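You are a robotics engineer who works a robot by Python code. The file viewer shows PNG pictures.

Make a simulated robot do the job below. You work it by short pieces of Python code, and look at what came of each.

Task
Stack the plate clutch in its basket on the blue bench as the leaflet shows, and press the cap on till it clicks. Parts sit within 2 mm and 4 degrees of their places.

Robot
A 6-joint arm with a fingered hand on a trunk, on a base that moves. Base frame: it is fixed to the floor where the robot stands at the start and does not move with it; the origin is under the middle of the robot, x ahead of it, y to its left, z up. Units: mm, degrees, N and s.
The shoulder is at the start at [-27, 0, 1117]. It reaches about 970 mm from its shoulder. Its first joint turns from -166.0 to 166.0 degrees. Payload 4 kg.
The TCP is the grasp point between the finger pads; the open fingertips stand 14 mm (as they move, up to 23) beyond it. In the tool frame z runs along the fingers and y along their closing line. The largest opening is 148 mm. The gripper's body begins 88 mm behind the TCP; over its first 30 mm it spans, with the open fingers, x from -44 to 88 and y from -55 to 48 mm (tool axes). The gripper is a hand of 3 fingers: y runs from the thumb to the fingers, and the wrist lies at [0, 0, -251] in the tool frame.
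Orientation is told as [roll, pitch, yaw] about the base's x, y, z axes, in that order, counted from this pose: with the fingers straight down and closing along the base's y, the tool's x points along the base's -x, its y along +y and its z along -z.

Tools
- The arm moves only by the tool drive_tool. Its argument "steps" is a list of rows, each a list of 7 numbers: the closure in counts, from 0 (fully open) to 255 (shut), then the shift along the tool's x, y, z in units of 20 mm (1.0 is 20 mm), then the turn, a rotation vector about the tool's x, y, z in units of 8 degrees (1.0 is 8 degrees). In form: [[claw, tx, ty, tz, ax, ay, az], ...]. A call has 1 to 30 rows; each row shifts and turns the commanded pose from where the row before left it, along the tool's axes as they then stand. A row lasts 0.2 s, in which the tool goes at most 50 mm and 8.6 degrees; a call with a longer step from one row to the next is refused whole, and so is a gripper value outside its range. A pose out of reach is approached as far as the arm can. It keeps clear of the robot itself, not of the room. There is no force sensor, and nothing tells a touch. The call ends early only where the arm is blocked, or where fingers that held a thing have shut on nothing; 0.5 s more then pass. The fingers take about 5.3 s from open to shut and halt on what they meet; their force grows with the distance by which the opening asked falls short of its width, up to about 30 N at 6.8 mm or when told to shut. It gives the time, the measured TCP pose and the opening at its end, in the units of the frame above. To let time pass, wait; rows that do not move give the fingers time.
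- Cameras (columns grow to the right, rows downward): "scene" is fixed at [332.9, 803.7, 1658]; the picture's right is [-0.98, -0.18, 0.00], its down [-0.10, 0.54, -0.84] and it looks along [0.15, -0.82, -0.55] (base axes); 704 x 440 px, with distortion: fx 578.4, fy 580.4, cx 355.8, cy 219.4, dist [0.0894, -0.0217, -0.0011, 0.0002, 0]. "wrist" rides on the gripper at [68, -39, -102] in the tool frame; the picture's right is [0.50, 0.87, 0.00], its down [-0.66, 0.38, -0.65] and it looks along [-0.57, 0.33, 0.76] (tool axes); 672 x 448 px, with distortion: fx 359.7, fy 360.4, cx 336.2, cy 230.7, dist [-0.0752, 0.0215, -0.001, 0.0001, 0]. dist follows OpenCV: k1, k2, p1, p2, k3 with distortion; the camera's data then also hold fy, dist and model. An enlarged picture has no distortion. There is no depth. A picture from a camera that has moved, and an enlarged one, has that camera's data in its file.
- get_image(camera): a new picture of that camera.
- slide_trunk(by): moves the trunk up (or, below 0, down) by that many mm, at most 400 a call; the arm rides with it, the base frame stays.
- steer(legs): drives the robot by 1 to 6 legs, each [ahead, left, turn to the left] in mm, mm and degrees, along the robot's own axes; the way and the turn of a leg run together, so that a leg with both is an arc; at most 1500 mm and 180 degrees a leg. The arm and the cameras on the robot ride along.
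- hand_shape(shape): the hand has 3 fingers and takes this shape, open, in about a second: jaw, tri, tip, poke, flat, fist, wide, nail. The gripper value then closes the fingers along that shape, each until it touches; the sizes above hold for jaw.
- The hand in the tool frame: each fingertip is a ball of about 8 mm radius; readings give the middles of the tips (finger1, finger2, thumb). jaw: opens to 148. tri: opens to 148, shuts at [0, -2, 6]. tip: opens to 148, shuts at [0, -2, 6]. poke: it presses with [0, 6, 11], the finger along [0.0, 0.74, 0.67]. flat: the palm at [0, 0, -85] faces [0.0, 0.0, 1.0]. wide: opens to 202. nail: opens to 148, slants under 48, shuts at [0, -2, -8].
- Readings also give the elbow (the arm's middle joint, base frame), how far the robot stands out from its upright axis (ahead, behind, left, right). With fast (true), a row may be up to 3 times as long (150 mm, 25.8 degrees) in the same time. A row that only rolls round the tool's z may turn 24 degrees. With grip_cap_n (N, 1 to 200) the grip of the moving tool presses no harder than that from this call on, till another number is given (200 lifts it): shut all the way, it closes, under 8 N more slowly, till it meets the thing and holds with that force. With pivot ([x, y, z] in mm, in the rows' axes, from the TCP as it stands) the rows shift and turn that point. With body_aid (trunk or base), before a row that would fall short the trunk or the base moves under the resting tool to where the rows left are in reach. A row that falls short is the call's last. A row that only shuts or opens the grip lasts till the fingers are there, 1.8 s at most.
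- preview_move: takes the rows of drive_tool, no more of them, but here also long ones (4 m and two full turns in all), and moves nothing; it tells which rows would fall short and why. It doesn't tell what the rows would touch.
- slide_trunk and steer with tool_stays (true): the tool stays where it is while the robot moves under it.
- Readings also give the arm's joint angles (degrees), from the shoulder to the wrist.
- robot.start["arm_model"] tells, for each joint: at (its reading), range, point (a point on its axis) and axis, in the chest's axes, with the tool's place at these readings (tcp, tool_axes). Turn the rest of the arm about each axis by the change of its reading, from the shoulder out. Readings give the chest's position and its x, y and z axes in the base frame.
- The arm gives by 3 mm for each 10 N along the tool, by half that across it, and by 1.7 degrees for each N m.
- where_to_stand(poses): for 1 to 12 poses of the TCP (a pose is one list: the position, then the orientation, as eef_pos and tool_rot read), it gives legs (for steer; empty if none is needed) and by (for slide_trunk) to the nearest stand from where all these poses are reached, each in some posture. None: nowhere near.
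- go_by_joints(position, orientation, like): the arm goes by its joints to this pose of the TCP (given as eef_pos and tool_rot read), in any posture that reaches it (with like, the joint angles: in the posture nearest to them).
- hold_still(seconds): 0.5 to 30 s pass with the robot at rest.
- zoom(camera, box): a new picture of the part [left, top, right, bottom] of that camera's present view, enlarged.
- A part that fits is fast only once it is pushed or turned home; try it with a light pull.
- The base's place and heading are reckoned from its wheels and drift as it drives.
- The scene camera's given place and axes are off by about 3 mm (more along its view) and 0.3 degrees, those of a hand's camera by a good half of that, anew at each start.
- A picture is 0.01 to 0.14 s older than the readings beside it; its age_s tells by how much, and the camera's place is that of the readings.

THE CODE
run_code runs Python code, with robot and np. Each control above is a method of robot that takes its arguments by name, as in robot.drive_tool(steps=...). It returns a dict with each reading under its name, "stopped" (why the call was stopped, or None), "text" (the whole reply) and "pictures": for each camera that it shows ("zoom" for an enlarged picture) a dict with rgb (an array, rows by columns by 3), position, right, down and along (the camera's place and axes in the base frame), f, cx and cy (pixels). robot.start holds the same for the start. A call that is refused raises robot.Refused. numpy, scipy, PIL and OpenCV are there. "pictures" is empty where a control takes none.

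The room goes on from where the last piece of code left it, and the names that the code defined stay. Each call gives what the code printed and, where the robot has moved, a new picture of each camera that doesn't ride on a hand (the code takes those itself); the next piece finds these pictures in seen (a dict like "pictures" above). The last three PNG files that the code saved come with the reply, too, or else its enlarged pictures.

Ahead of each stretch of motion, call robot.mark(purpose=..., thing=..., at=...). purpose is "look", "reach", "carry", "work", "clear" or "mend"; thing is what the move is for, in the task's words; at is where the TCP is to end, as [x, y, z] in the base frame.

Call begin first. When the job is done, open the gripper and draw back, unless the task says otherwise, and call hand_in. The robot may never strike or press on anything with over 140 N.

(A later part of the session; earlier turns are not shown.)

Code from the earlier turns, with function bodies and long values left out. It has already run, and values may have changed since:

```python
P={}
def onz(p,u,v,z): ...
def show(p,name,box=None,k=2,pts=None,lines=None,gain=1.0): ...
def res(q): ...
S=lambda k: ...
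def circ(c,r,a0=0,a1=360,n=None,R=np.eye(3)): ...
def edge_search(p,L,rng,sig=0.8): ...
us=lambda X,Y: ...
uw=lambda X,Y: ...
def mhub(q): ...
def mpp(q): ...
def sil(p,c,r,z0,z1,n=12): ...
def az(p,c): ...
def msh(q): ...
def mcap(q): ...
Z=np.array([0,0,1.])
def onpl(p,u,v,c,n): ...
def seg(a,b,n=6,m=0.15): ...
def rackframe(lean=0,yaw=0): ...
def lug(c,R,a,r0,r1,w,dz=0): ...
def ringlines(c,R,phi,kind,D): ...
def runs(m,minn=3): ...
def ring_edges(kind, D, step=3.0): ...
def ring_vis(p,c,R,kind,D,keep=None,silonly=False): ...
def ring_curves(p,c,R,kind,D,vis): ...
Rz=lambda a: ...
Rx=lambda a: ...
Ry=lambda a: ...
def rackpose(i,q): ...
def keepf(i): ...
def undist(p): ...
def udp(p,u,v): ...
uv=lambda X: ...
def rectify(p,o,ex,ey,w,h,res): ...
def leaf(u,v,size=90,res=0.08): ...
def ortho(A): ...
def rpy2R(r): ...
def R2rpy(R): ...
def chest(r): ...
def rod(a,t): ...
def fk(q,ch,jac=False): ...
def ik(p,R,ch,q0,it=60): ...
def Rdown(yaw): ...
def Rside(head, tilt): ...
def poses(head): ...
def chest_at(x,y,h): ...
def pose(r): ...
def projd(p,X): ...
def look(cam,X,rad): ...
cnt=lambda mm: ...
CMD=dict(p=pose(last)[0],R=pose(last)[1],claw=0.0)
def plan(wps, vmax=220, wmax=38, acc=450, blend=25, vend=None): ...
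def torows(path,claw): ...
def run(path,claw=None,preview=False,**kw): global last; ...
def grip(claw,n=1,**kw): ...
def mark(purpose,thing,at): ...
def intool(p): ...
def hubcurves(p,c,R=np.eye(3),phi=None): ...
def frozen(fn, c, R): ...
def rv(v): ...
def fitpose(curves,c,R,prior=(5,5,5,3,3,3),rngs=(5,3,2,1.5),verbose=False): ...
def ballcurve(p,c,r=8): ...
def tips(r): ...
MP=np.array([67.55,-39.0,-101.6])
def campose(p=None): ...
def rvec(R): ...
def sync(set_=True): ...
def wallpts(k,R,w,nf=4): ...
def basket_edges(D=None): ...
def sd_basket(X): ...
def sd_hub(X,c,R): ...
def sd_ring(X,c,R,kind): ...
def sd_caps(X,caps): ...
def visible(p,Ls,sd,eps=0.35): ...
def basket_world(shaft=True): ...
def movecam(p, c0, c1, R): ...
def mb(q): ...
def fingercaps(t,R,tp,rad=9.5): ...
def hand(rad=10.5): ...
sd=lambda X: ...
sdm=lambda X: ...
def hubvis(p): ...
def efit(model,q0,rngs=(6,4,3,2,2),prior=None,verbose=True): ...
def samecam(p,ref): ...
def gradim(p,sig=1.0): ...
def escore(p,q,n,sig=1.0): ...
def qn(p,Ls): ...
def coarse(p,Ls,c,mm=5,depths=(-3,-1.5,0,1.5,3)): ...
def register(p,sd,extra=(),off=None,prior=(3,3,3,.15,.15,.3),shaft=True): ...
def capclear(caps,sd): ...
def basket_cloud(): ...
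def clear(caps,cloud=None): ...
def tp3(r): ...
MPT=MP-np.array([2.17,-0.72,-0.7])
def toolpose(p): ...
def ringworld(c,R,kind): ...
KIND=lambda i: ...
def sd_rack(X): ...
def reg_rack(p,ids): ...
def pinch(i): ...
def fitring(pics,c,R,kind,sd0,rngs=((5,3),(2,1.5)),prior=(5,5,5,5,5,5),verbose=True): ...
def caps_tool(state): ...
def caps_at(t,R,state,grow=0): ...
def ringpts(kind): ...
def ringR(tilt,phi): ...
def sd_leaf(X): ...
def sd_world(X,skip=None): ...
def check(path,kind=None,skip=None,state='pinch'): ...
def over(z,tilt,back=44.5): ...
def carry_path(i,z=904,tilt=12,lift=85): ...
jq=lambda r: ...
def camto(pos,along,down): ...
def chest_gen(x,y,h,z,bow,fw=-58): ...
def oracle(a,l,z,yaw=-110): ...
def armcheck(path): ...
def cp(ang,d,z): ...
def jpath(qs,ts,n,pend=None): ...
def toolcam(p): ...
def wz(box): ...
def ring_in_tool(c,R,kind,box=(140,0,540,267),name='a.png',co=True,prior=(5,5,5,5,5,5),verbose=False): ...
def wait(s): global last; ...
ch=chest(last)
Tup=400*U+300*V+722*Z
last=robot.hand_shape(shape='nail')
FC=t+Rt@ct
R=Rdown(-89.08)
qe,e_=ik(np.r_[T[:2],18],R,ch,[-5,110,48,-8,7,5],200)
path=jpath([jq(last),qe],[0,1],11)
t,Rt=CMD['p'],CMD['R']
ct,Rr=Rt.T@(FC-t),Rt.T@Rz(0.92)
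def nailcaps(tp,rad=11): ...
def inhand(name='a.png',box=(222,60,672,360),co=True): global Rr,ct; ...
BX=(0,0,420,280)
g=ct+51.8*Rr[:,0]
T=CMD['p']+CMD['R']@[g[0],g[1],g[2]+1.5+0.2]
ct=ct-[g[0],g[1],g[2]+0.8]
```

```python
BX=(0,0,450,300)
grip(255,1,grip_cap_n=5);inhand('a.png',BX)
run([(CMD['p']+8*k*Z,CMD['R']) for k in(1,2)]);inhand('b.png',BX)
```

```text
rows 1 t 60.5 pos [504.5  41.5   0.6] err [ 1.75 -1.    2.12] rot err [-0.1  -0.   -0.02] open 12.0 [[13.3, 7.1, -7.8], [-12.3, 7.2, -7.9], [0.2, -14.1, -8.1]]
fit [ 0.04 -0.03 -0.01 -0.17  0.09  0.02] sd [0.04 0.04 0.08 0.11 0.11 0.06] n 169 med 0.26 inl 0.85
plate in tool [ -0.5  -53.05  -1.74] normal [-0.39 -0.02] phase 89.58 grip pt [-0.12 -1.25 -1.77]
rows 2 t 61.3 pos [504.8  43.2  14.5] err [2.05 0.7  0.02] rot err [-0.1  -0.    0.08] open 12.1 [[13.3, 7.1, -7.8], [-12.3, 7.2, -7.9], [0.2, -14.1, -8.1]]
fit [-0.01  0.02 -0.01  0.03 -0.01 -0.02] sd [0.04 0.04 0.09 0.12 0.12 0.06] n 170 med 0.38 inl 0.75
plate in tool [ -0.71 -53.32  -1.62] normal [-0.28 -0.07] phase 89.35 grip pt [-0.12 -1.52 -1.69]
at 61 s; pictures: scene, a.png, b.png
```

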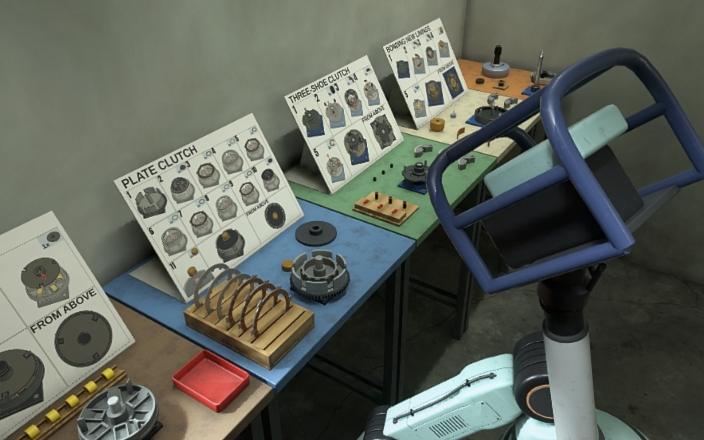

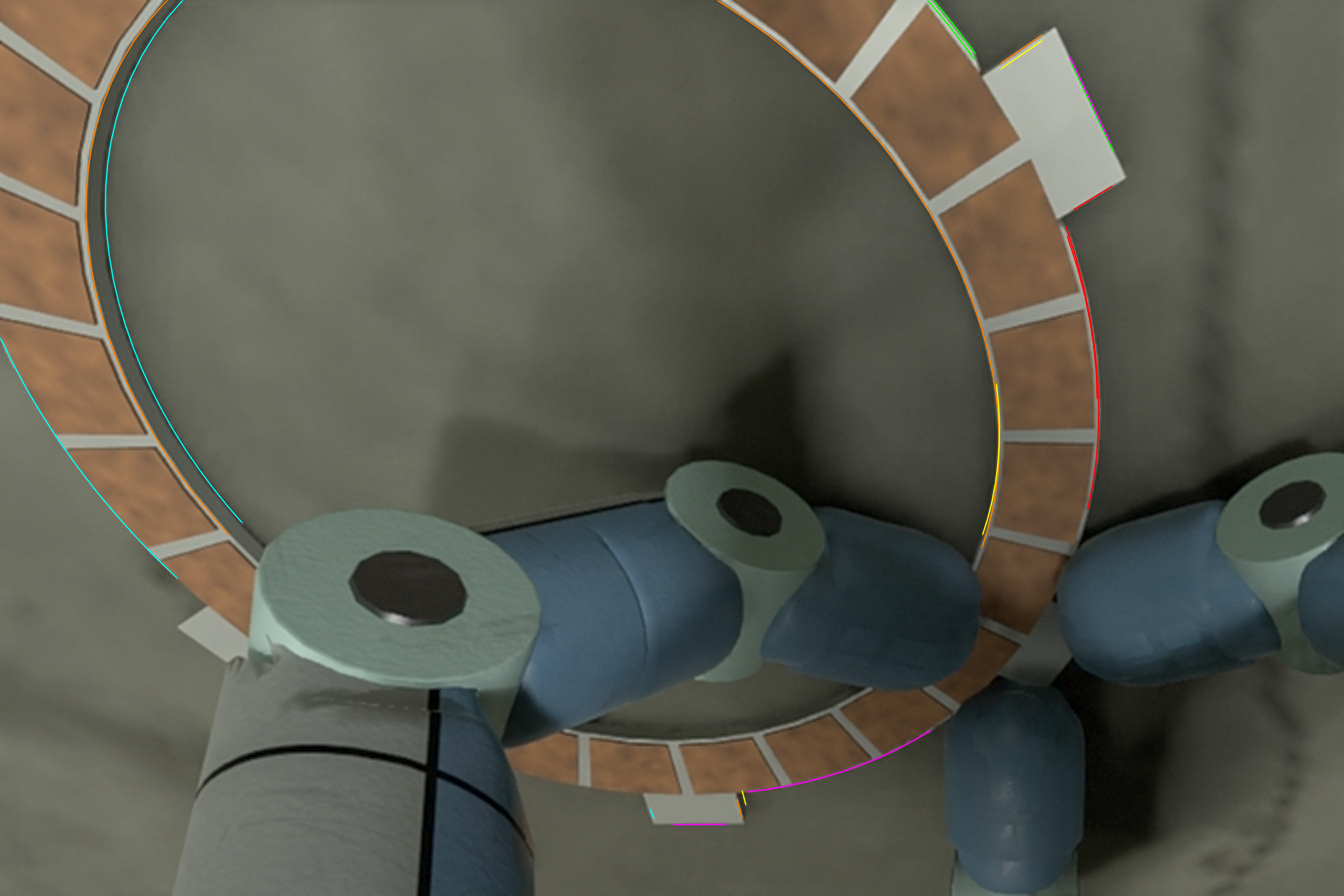

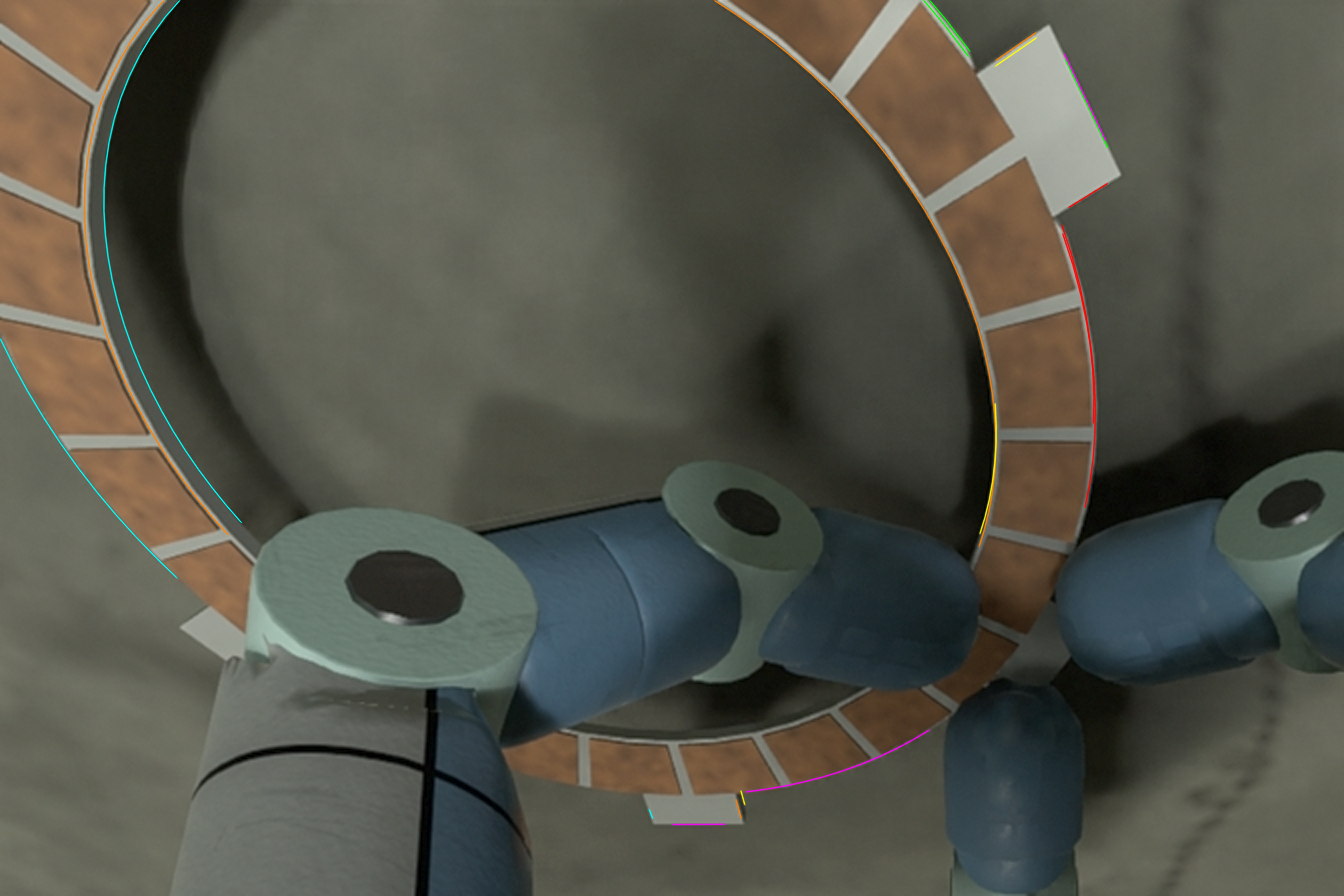

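```python
qm=[-7,95,74,-4,-1,70]
path=jpath([jq(last),qm],[0,1],11);armcheck(path[::2]);run(path,preview=True);run(path);print(last['joint angles']);inhand('a.png',BX)
path=jpath([jq(last),[-14,77.5,93,-2,-3,72],[-18,43,121,-3,9,68],qe:=ik(Tup,Rdown(-140),ch,[-22,0,130,-8,40,70])[0]],[0,.22,.6,1],30);armcheck(path[::3]);run(path,preview=True)
```

```text
[448. 232.  16.] [ -5. 111.  46.  -9.   8.   9.] 0.0 elbow [371. 194. 604.] to edge 216
[445. 236.  30.] [ -6. 108.  52.  -8.   7.  21.] 0.0 elbow [383. 201. 620.] to edge 195
[441. 240.  47.] [ -6. 104.  58.  -7.   4.  35.] 0.0 elbow [396. 208. 640.] to edge 172
[436. 242.  66.] [ -6. 101.  65.  -6.   2.  49.] 0.0 elbow [407. 214. 661.] to edge 151
[430. 243.  86.] [-7. 97. 71. -2.  0. 61.] 0.0 elbow [418. 220. 683.] to edge 130
[426. 244.  97.] [-7. 95. 74. -3. -1. 69.] 0.0 elbow [422. 223. 694.] to edge 121
11 every row is in reach
fingertips at the last pose, as now bent (base frame): [[503.0, 61.0, 104.0], [480.0, 51.0, 105.0], [482.0, 75.0, 106.0]]
STOPPED time_s: 63.5
eef_pos: [490.5, 60.9, 88.2]
tool_rot: [-2.2, -0.4, -149.1]
opening: 0.1
shape: nail
fingertips: [[7.5, 3.8, -6.6], [-5.6, 4.1, -6.2], [0.0, -8.3, -7.1]]
joint angles: [-6.9, 96.4, 0.0, 71.6, -0.4, -0.4, 59.7]
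elbow: [473.3, 42.4, 684.0]
joints allow a turn about the tool's z of: [270.0, -360.0]
trunk travel left (down, up): [0.0, 316.0]
robot x, y, heading: [146.8, 36.7, -6.6]
stands out: [414.0, 307.0, 360.0, 260.0]
chest position: [104.6, 41.7, 858.5]
chest axes: [[0.9638, -0.1114, -0.2422], [0.1148, 0.9934, 0.0], [0.2406, -0.0278, 0.9702]]
stopped in row 10: the held thing left the tool; the commanded pose is now the measured one
Traceback (most recent call last):
  File "code76", line 3, in <module>
    path=jpath([jq(last),qm],[0,1],11);armcheck(path[::2]);run(path,preview=True);run(path);print(last['joint angles']);inhand('a.png',BX)
                                                                                  ~~~^^^^^^
  File "code22", line 45, in run
    if last['stopped']: print('STOPPED',last['text']);CMD.update(p=p,R=R,claw=rows[-1][0]);raise RuntimeError('stopped')
                                                                                           ^^^^^^^^^^^^^^^^^^^^^^^^^^^^^
RuntimeError: stopped
at 63 s; pictures: scene
```

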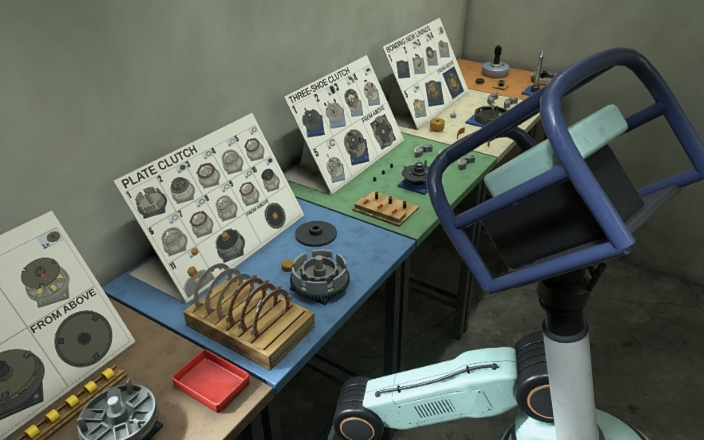

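```python
w=robot.get_image(camera='wrist')['pictures']['wrist'];show(w,'a.png',gain=1.3)
print([np.round(r,2).tolist() for r in torows(path,255)[1:]])
```

```text
[[255.0, 0.1, -0.02, -0.29, 0.02, 0.03, 0.7], [255.0, 0.12, -0.05, -0.4, 0.03, 0.03, 0.92], [255.0, 0.11, -0.08, -0.42, 0.03, 0.02, 0.92], [255.0, 0.09, -0.11, -0.44, 0.03, 0.02, 0.92], [255.0, 0.06, -0.14, -0.45, 0.03, 0.01, 0.92], [255.0, 0.02, -0.16, -0.47, 0.03, 0.0, 0.93], [255.0, -0.01, -0.17, -0.49, 0.03, -0.0, 0.93], [255.0, -0.05, -0.18, -0.51, 0.03, -0.01, 0.93], [255.0, -0.07, -0.13, -0.39, 0.02, -0.01, 0.7], [255.0, -0.03, -0.04, -0.13, 0.01, -0.0, 0.23]]
at 63 s; pictures: a.png
```

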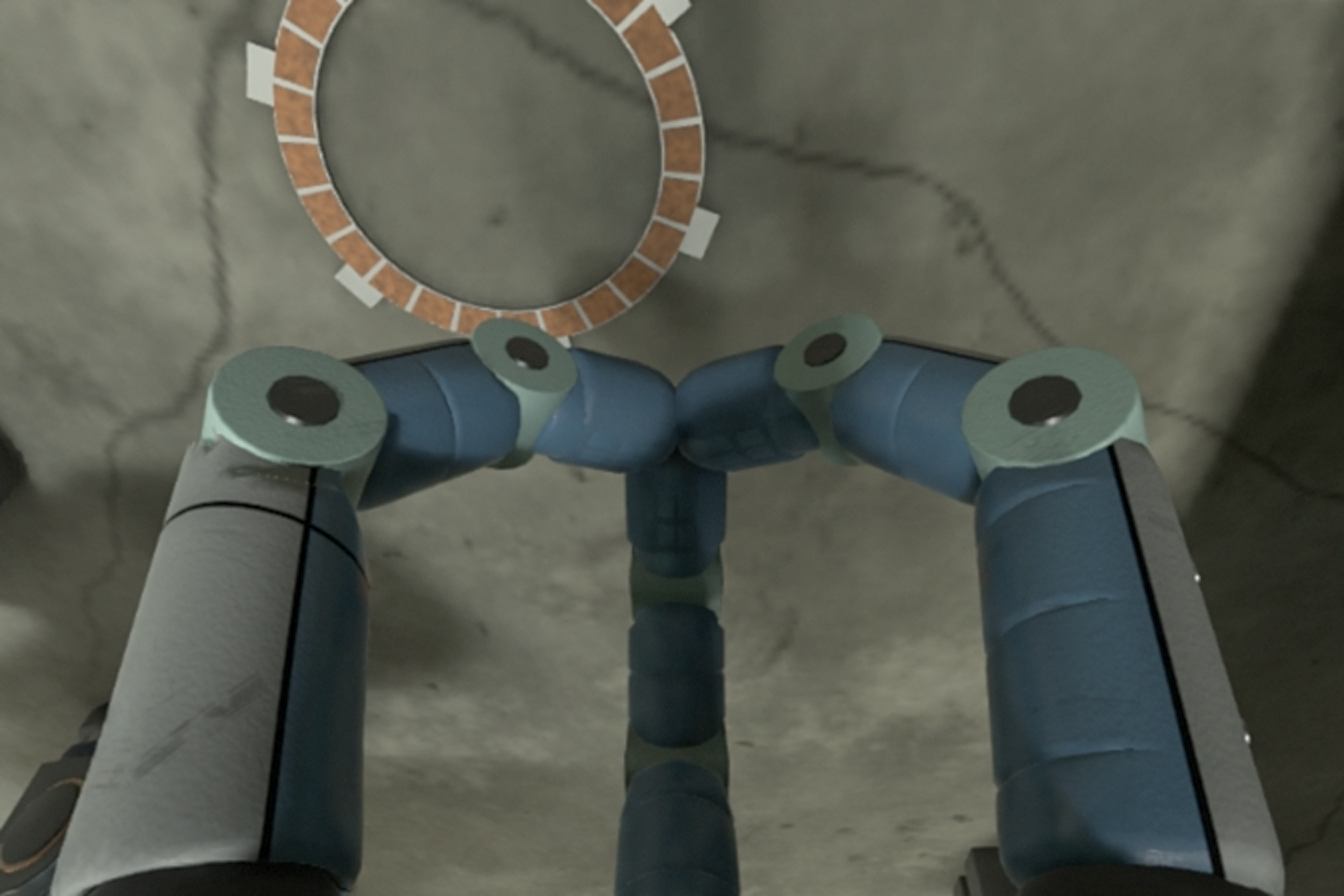

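```python
for k in('w3_hub','w4','w5'):
    p=toolcam(P[k]);c=np.array([0,0,0.5]);R=np.diag([1.,-1,-1]);caps=fingercaps(np.zeros(3),np.eye(3),P[k]['tips'],11)
    sdh=lambda X:np.minimum(sd_hub(X,c,R),sd_caps(X,caps))
    for rg in((8,5,3),(2,1.5)): c,R=fitpose(visible(p,[L for _,L in hubcurves(p,c,R,0)],sdh),c,R,rngs=rg)
    print(k,c,rvec(R@np.diag([1.,-1,-1])))
sync()
tabs=[onz(w,*udp(w,*uw(*q)),3) for q in((261,73),(701,233),(359,285),(670,8))];c=sum(tabs)/4;d=tabs[0]-c;ph=np.degrees(np.arctan2(d[1],d[0]));c[2]=1.5
t,Rt=campose(w);ct,Rr=Rt.T@(c-t)+MPT-MP,Rt.T@Rz(ph);inhand('a.png',(100,0,400,200))
t,Rt=CMD['p'],CMD['R'];FC=t+Rt@ct;FR=Rt@Rr;print(FC,uv(FC),np.degrees(np.arctan2(FR[1,0],FR[0,0])),FR[:2,2]*57.3)
```

```text
w3_hub [ 0.31 -0.1  -0.34] [ 0.2   0.48 -0.01]
w4 [ 0.18 -0.19 -0.26] [-0.08  0.77  0.01]
w5 [-0.01 -0.01  0.12] [-0.13  0.27  0.1 ]
cam-based pose [491.11  60.46  87.15] vs cmd [ 0.61 -0.44 -1.05] [0.01 0.02 0.01] vs reading [ 0.61 -0.44 -1.05] [0.01 0.02 0.01]
fit [ 0.01 -0.02  0.07 -0.03  0.22 -0.  ] sd [0.05 0.03 0.14 0.15 0.15 0.05] n 310 med 0.48 inl 0.64
plate in tool [ -9.47 -49.28  88.1 ] normal [-1.06 -2.19] phase -99.51 grip pt [ -18.02 -100.33   90.21]
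[455.12 100.68   1.62] [382. 267.   2.] 130.4115450420812 [-0.55 -0.35]
at 63 s; pictures: a.png
```

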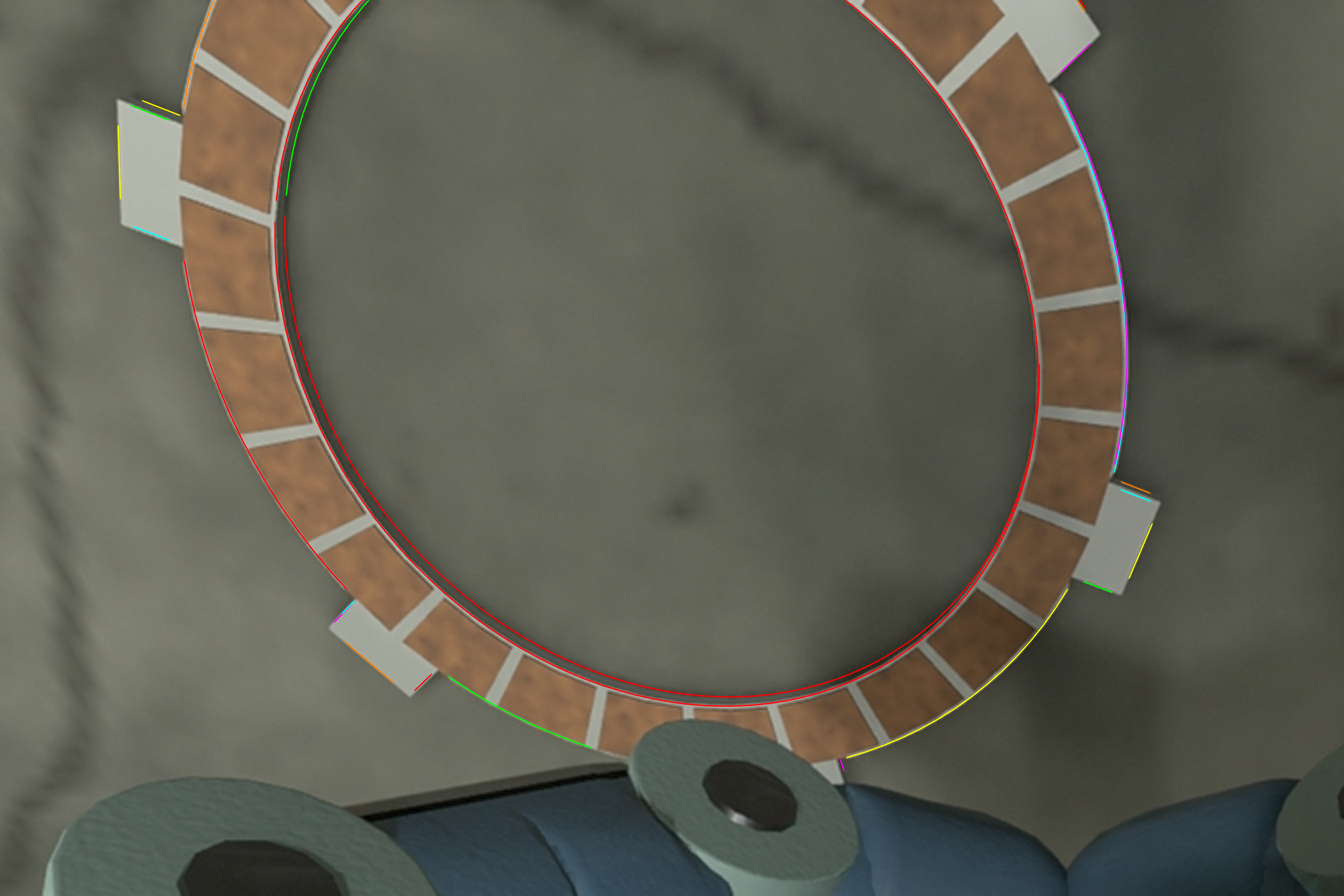

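```python
last=robot.steer(legs=[[19,3,18]]);print(last['text']);sync();ch=chest(last)
e=Rz(10.41)[:,0];T=FC+52.3*e;R=Rdown(-79.6)
qe,e_=ik(np.r_[T[:2],18],R,ch,[0,110,48,0,7,5],200);print(qe,e_,ik(np.r_[T[:2],-1],R,ch,qe,200))
path=jpath([jq(last),qe],[0,1],10);run(path,cnt(24),preview=True)
```

```text
time_s: 65.0
eef_pos: [485.0, 169.9, 88.4]
tool_rot: [-2.2, -0.4, -130.9]
opening: 0.1
shape: nail
fingertips: [[7.5, 3.8, -6.6], [-6.5, 2.6, -6.1], [0.4, -9.0, -7.4]]
joint angles: [-6.9, 96.5, 0.0, 71.5, -0.5, -0.3, 59.5]
elbow: [472.2, 145.8, 685.0]
trunk travel left (down, up): [0.0, 316.0]
robot x, y, heading: [162.3, 39.6, 11.4]
stands out: [414.0, 307.0, 360.0, 260.0]
chest position: [123.1, 32.1, 858.0]
chest axes: [[0.9507, 0.1937, -0.2422], [-0.1997, 0.9799, -0.0001], [0.2373, 0.0484, 0.9702]]
cam-based pose [484.38 170.85  87.02] vs cmd [ -6.43 110.17  -0.65] [-0.04  0.04 18.22] vs reading [-0.62  0.95 -1.38] [-0.04  0.04  0.03]
[ -0.01 110.3   49.58  -0.02   6.09   1.14] 0.0034449206130493324 (array([ -0.01, 115.44,  40.56,  -0.01,   9.98,   1.14]), np.float64(0.04069931923647079))
10 every row is in reach
fingertips at the last pose, as now bent (base frame): [[509.0, 118.0, 25.0], [511.0, 104.0, 25.0], [499.0, 109.0, 26.0]]
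at 65 s; pictures: scene
```

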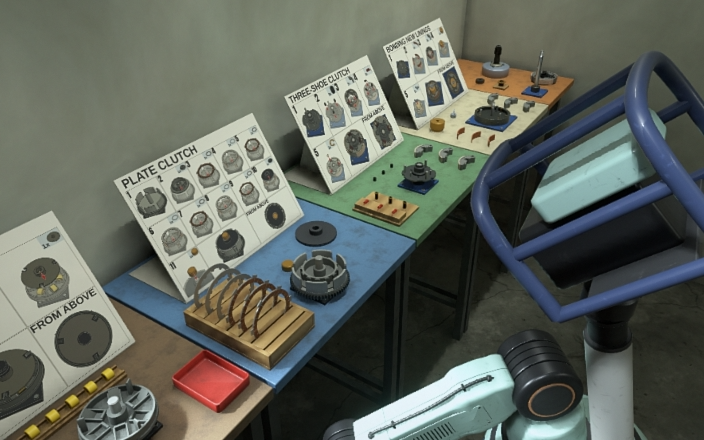

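```python
run(path,cnt(24));print(last['joint angles']);sync(False)
t,Rt=CMD['p'],CMD['R'];ct,Rr=Rt.T@(FC-t),Rt.T@Rz(10.41);inhand('a.png',BX)
```

```text
rows 10 t 67.3 pos [507.1 110.8  17.3] err [ 0.54  0.67 -0.7 ] rot err [ 0.21 -0.06 -0.  ] open 22.6 [[17.0, 9.9, -8.2], [-17.5, 9.6, -8.1], [0.7, -20.7, -7.3]]
[0.0, 110.4, 0.0, 49.6, 1.5, 5.9, -0.4]
cam-based pose [505.27 110.81  18.33] vs cmd [-1.29  0.68  0.33] [ 0.15 -0.1   0.04] vs reading [-1.83  0.01  1.03] [-0.06 -0.04  0.04]
fit [ 0.    0.01 -0.01 -0.05  0.12 -0.02] sd [0.04 0.03 0.08 0.1  0.15 0.05] n 215 med 0.27 inl 0.74
plate in tool [ -0.33 -52.03  15.58] normal [-0.19  0.11] phase 89.76 grip pt [-0.11 -0.23 15.69]
at 67 s; pictures: scene, a.png
```

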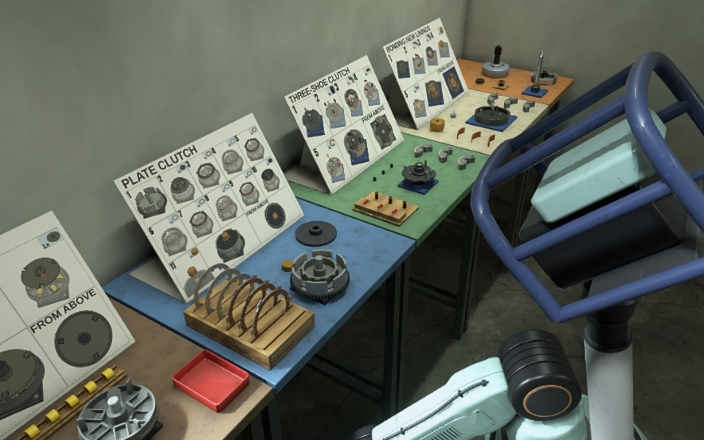

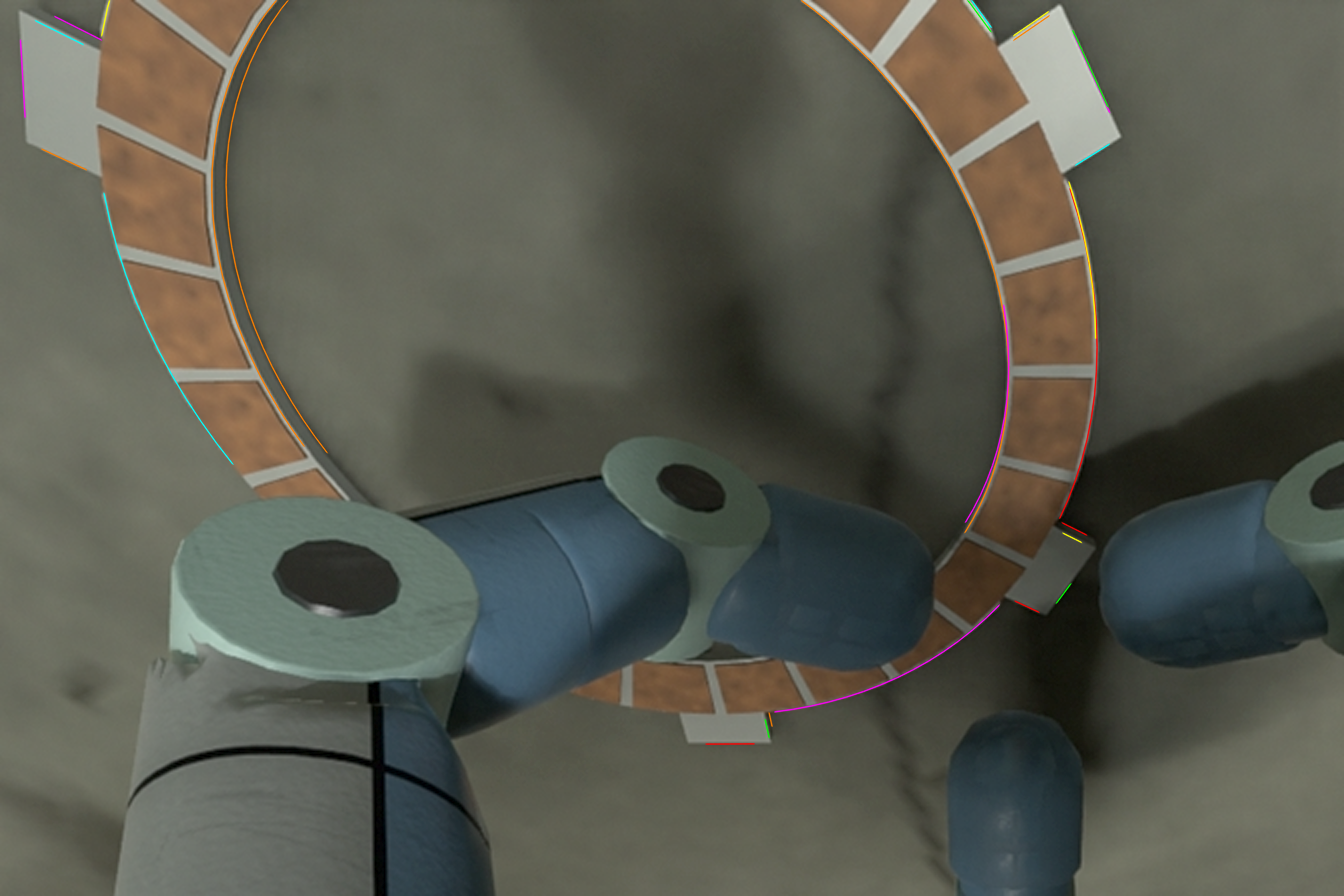

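```python
def offs():
    tp=(np.array(last['fingertips'])-ct)@Rr
    print('thumb to inner edge',(44.4-np.hypot(*tp[2,:2])).round(1),'fingers to tab',(np.abs(tp[:2,1])-6.4).round(1),'to rim',(np.hypot(tp[:2,0],tp[:2,1])-54.8).round(1),'over top',(tp[:,2]-1.5).round(1))
T=CMD['p']+CMD['R']@[-0.3,-0.5,18.4]
run(plan([(T+5*Z,CMD['R'],40),(T,CMD['R'],15)],blend=2));ct=ct-[0,0.5,17.3]
grip(255,1,grip_cap_n=14);inhand('a.png',BX);offs()
show(wz([265,150,415,250]),'b.png',gain=1.5)
```

```text
rows 4 t 68.3 pos [506.9 110.6  -0.2] err [0.78 0.86 0.2 ] rot err [ 0.13 -0.18 -0.2 ] open 22.7 [[17.0, 9.9, -8.2], [-17.5, 9.6, -8.1], [0.7, -20.7, -7.3]]
rows 1 t 69.3 pos [507.3 110.7  -0. ] err [1.18 0.96 0.4 ] rot err [ 0.15 -0.28 -0.2 ] open 11.0 [[12.6, 7.1, -8.0], [-13.1, 7.0, -8.4], [-0.1, -14.0, -7.6]]
fit [ 0.    0.02  0.04 -0.06  0.07 -0.02] sd [0.04 0.04 0.08 0.11 0.11 0.06] n 167 med 0.28 inl 0.81
plate in tool [ -0.65 -53.02  -1.58] normal [-0.04  0.35] phase 89.77 grip pt [-0.44 -1.22 -1.27]
thumb to inner edge 5.4 fingers to tab [6.6 6.3] to rim [6.7 6.5] over top [5.3 5.7 4.8]
at 69 s; pictures: scene, a.png, b.png
```

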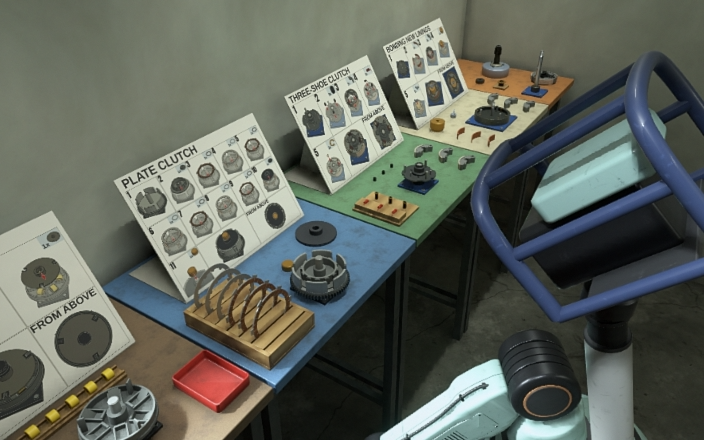

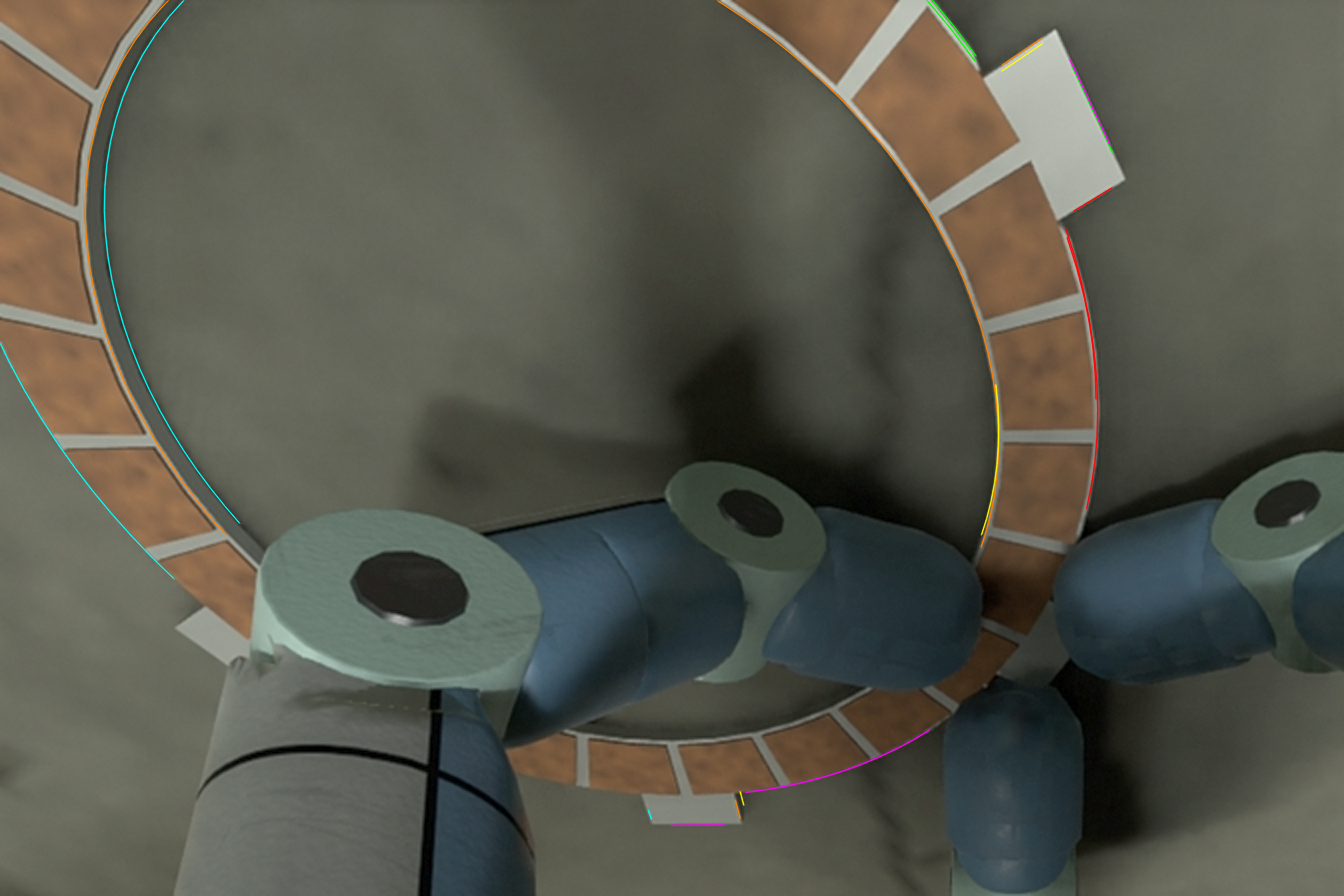

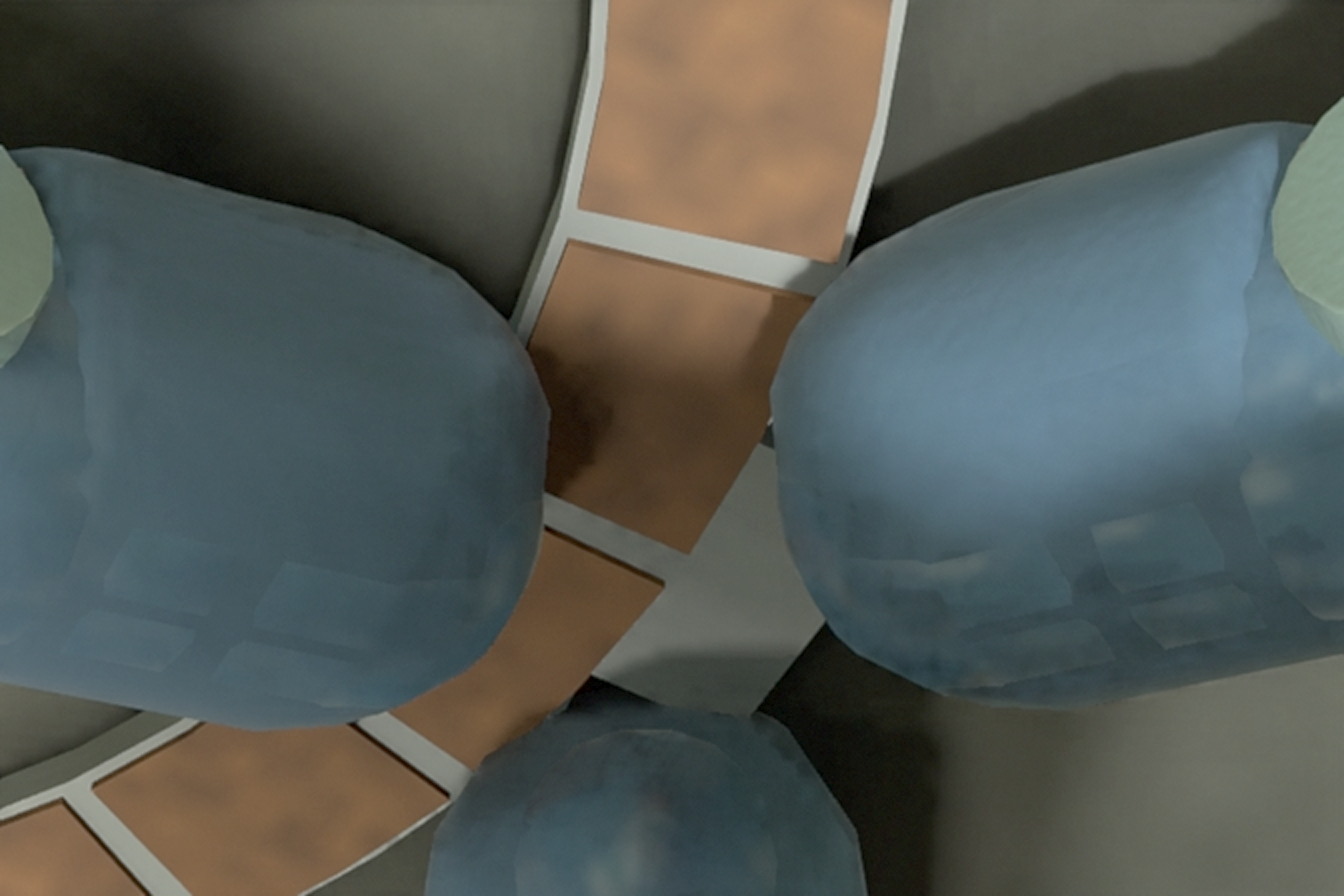

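```python
run([(CMD['p']+z*Z,CMD['R']) for z in(4,12,20)]);inhand('a.png',BX);offs()
ref=wz(BX)
run(plan([(CMD['p']+40*Z,CMD['R'],100)]));print(last['joint angles']);inhand('a.png',BX);offs()
def diffshow(name='b.png'):
    p=wz(BX);a=p['rgb'].mean(2);b=ref['rgb'].mean(2);show(dict(rgb=np.dstack([a,b,b]).astype(np.uint8)),name,gain=1.3)
diffshow()
```

```text
rows 3 t 70.4 pos [506.9 108.9  20.9] err [ 0.78 -0.84  1.3 ] rot err [-0.02  0.1  -0.1 ] open 10.9 [[12.6, 7.1, -8.0], [-13.1, 7.0, -8.4], [-0.1, -14.0, -7.6]]
fit [-0.03  0.02 -0.05  0.19 -0.04  0.01] sd [0.04 0.04 0.09 0.11 0.12 0.06] n 168 med 0.31 inl 0.74
plate in tool [ -0.63 -53.11  -1.76] normal [-0.11  0.62] phase 89.82 grip pt [-0.47 -1.31 -1.2 ]
thumb to inner edge 5.4 fingers to tab [6.7 6.2] to rim [6.8 6.5] over top [5.4 5.8 4.8]
rows 3 t 71.3 pos [505.9 109.1  59.6] err [-0.22 -0.64 -0.  ] rot err [-0.1  -0.02 -0.1 ] open 9.9 [[13.3, 6.6, -8.1], [-12.4, 6.1, -8.7], [0.0, -13.7, -6.8]]
[0.1, 101.4, 0.0, 64.3, 4.7, 0.3, -3.5]
fit [-0.02  0.05 -0.35 -0.39 -0.07 -0.16] sd [0.07 0.06 0.17 0.22 0.26 0.08] n 92 med 0.29 inl 0.71
plate in tool [ -0.33 -54.19   1.51] normal [-0.42 -0.08] phase 89.46 grip pt [ 0.16 -2.39  1.43]
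thumb to inner edge 3.9 fingers to tab [6.7 6.2] to rim [7.5 6.7] over top [7.9 8.7 6.8]
at 71 s; pictures: scene, a.png, b.png
```

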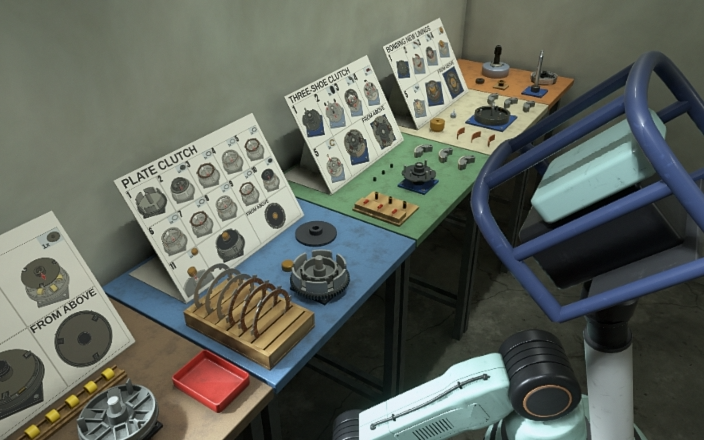

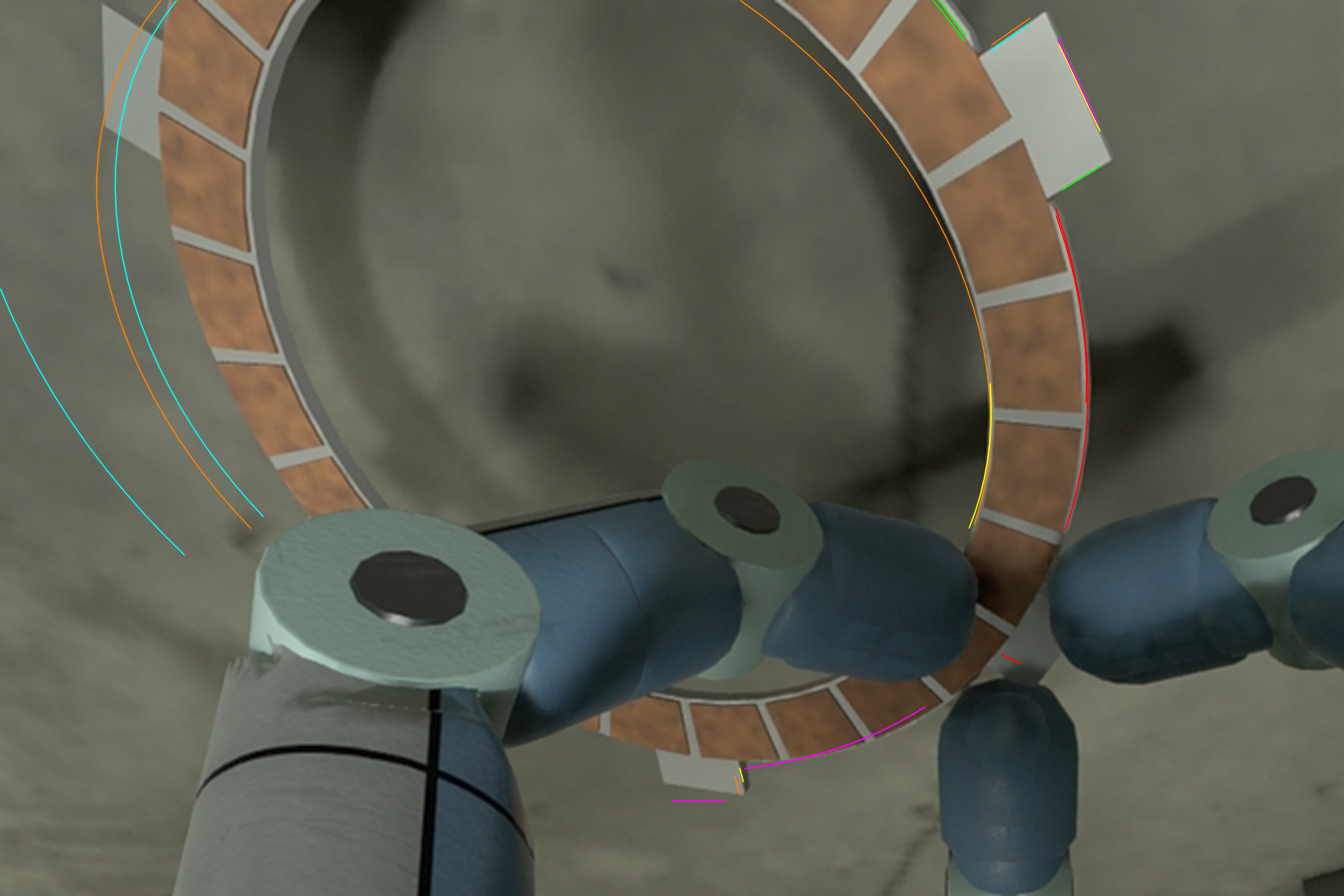

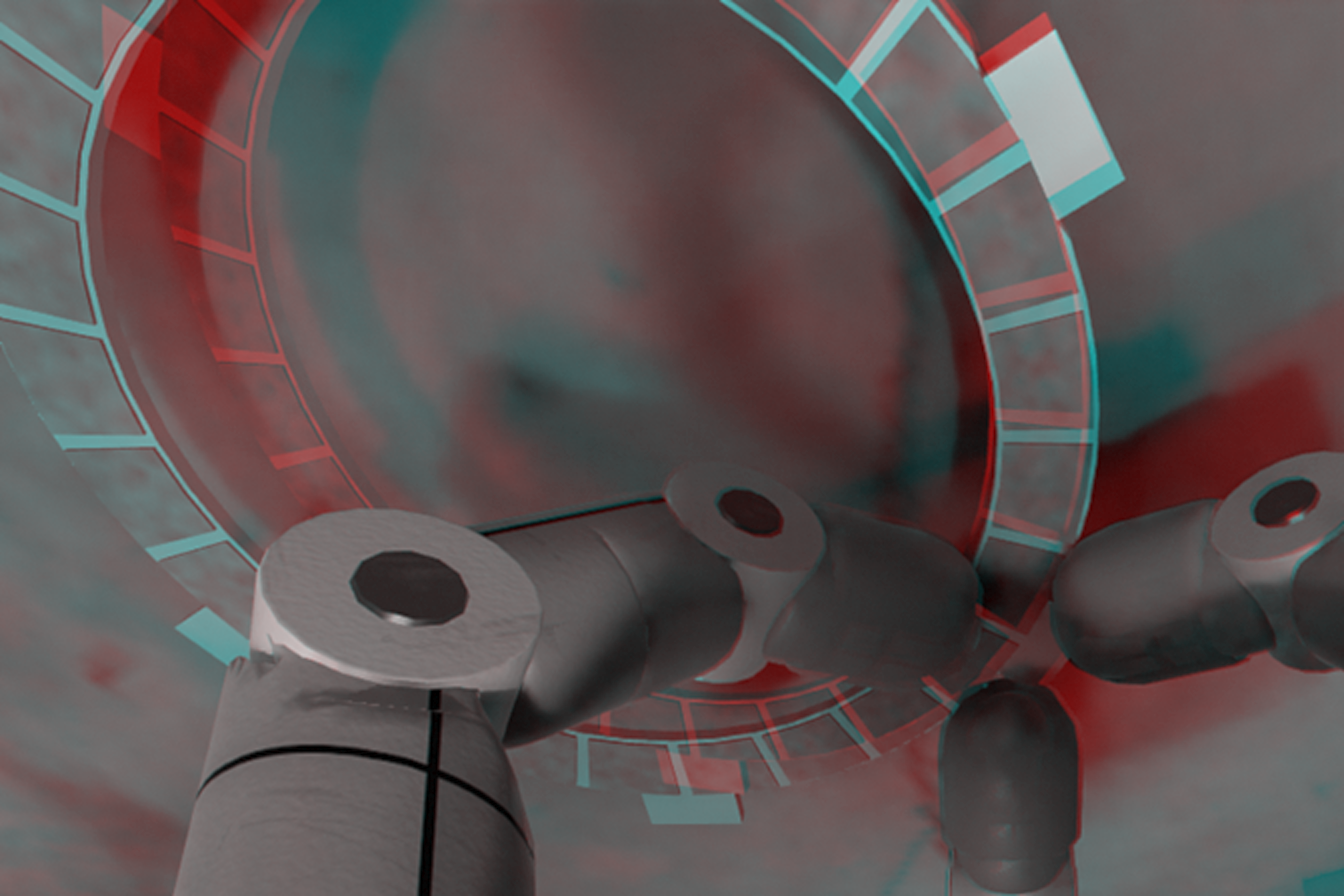

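```python
def tiltsearch(p,c,R,kind,piv,axis,angs,sd0):
    best=(-1,)
    for a in angs:
        Q=rv(np.asarray(axis)*a);c1=piv+Q@(c-piv);R1=Q@R
        Ls=[L for _,L in visible(p,ringworld(c1,R1,kind),lambda X:np.minimum(sd0(X),sd_ring(X,c1,R1,kind)),.15)]
        if not Ls: continue
        d=coarse(p,Ls,c1,3,(0,));q,n=qn(p,[L+d for L in Ls]);s_=escore(p,q,n,1.5)
        if s_>best[0]: best=(s_,a,c1+d,R1)
    return best
p=wz(BX);caps=nailcaps(np.array(last['fingertips']))
s_,a,ct,Rr=tiltsearch(p,np.array([-.6,-53.1,-1.7]),Rz(89.8)@np.diag([1.,-1,-1]),'f',np.array([0,-3,-1.]),[-1,0,0],np.arange(10,32,1.5),lambda X:sd_caps(X,caps));print(s_,a)
inhand('a.png',BX);offs();print('inner edge',ct+44.4*Rr[:,0],'rim',ct+54.5*Rr[:,0],'tab end',ct+61*Rr[:,0])
show(wz([265,150,415,250]),'b.png',gain=1.5)
```

```text
1.8816663491915264 14.5
fit [ 0.06  0.   -0.14 -0.    0.07  0.  ] sd [0.06 0.04 0.14 0.12 0.13 0.06] n 185 med 0.38 inl 0.76
plate in tool [ -0.53 -52.85  11.56] normal [ -0.8  -13.05] phase 89.85 grip pt [-0.4  -2.41 -0.24]
thumb to inner edge 2.1 fingers to tab [7.4 5.5] to rim [9.1 8.3] over top [3.9 5.  7.5]
inner edge [-0.42 -9.62  1.45] rim [-0.4   0.22 -0.85] tab end [-0.38  6.55 -2.33]
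at 71 s; pictures: a.png, b.png
```

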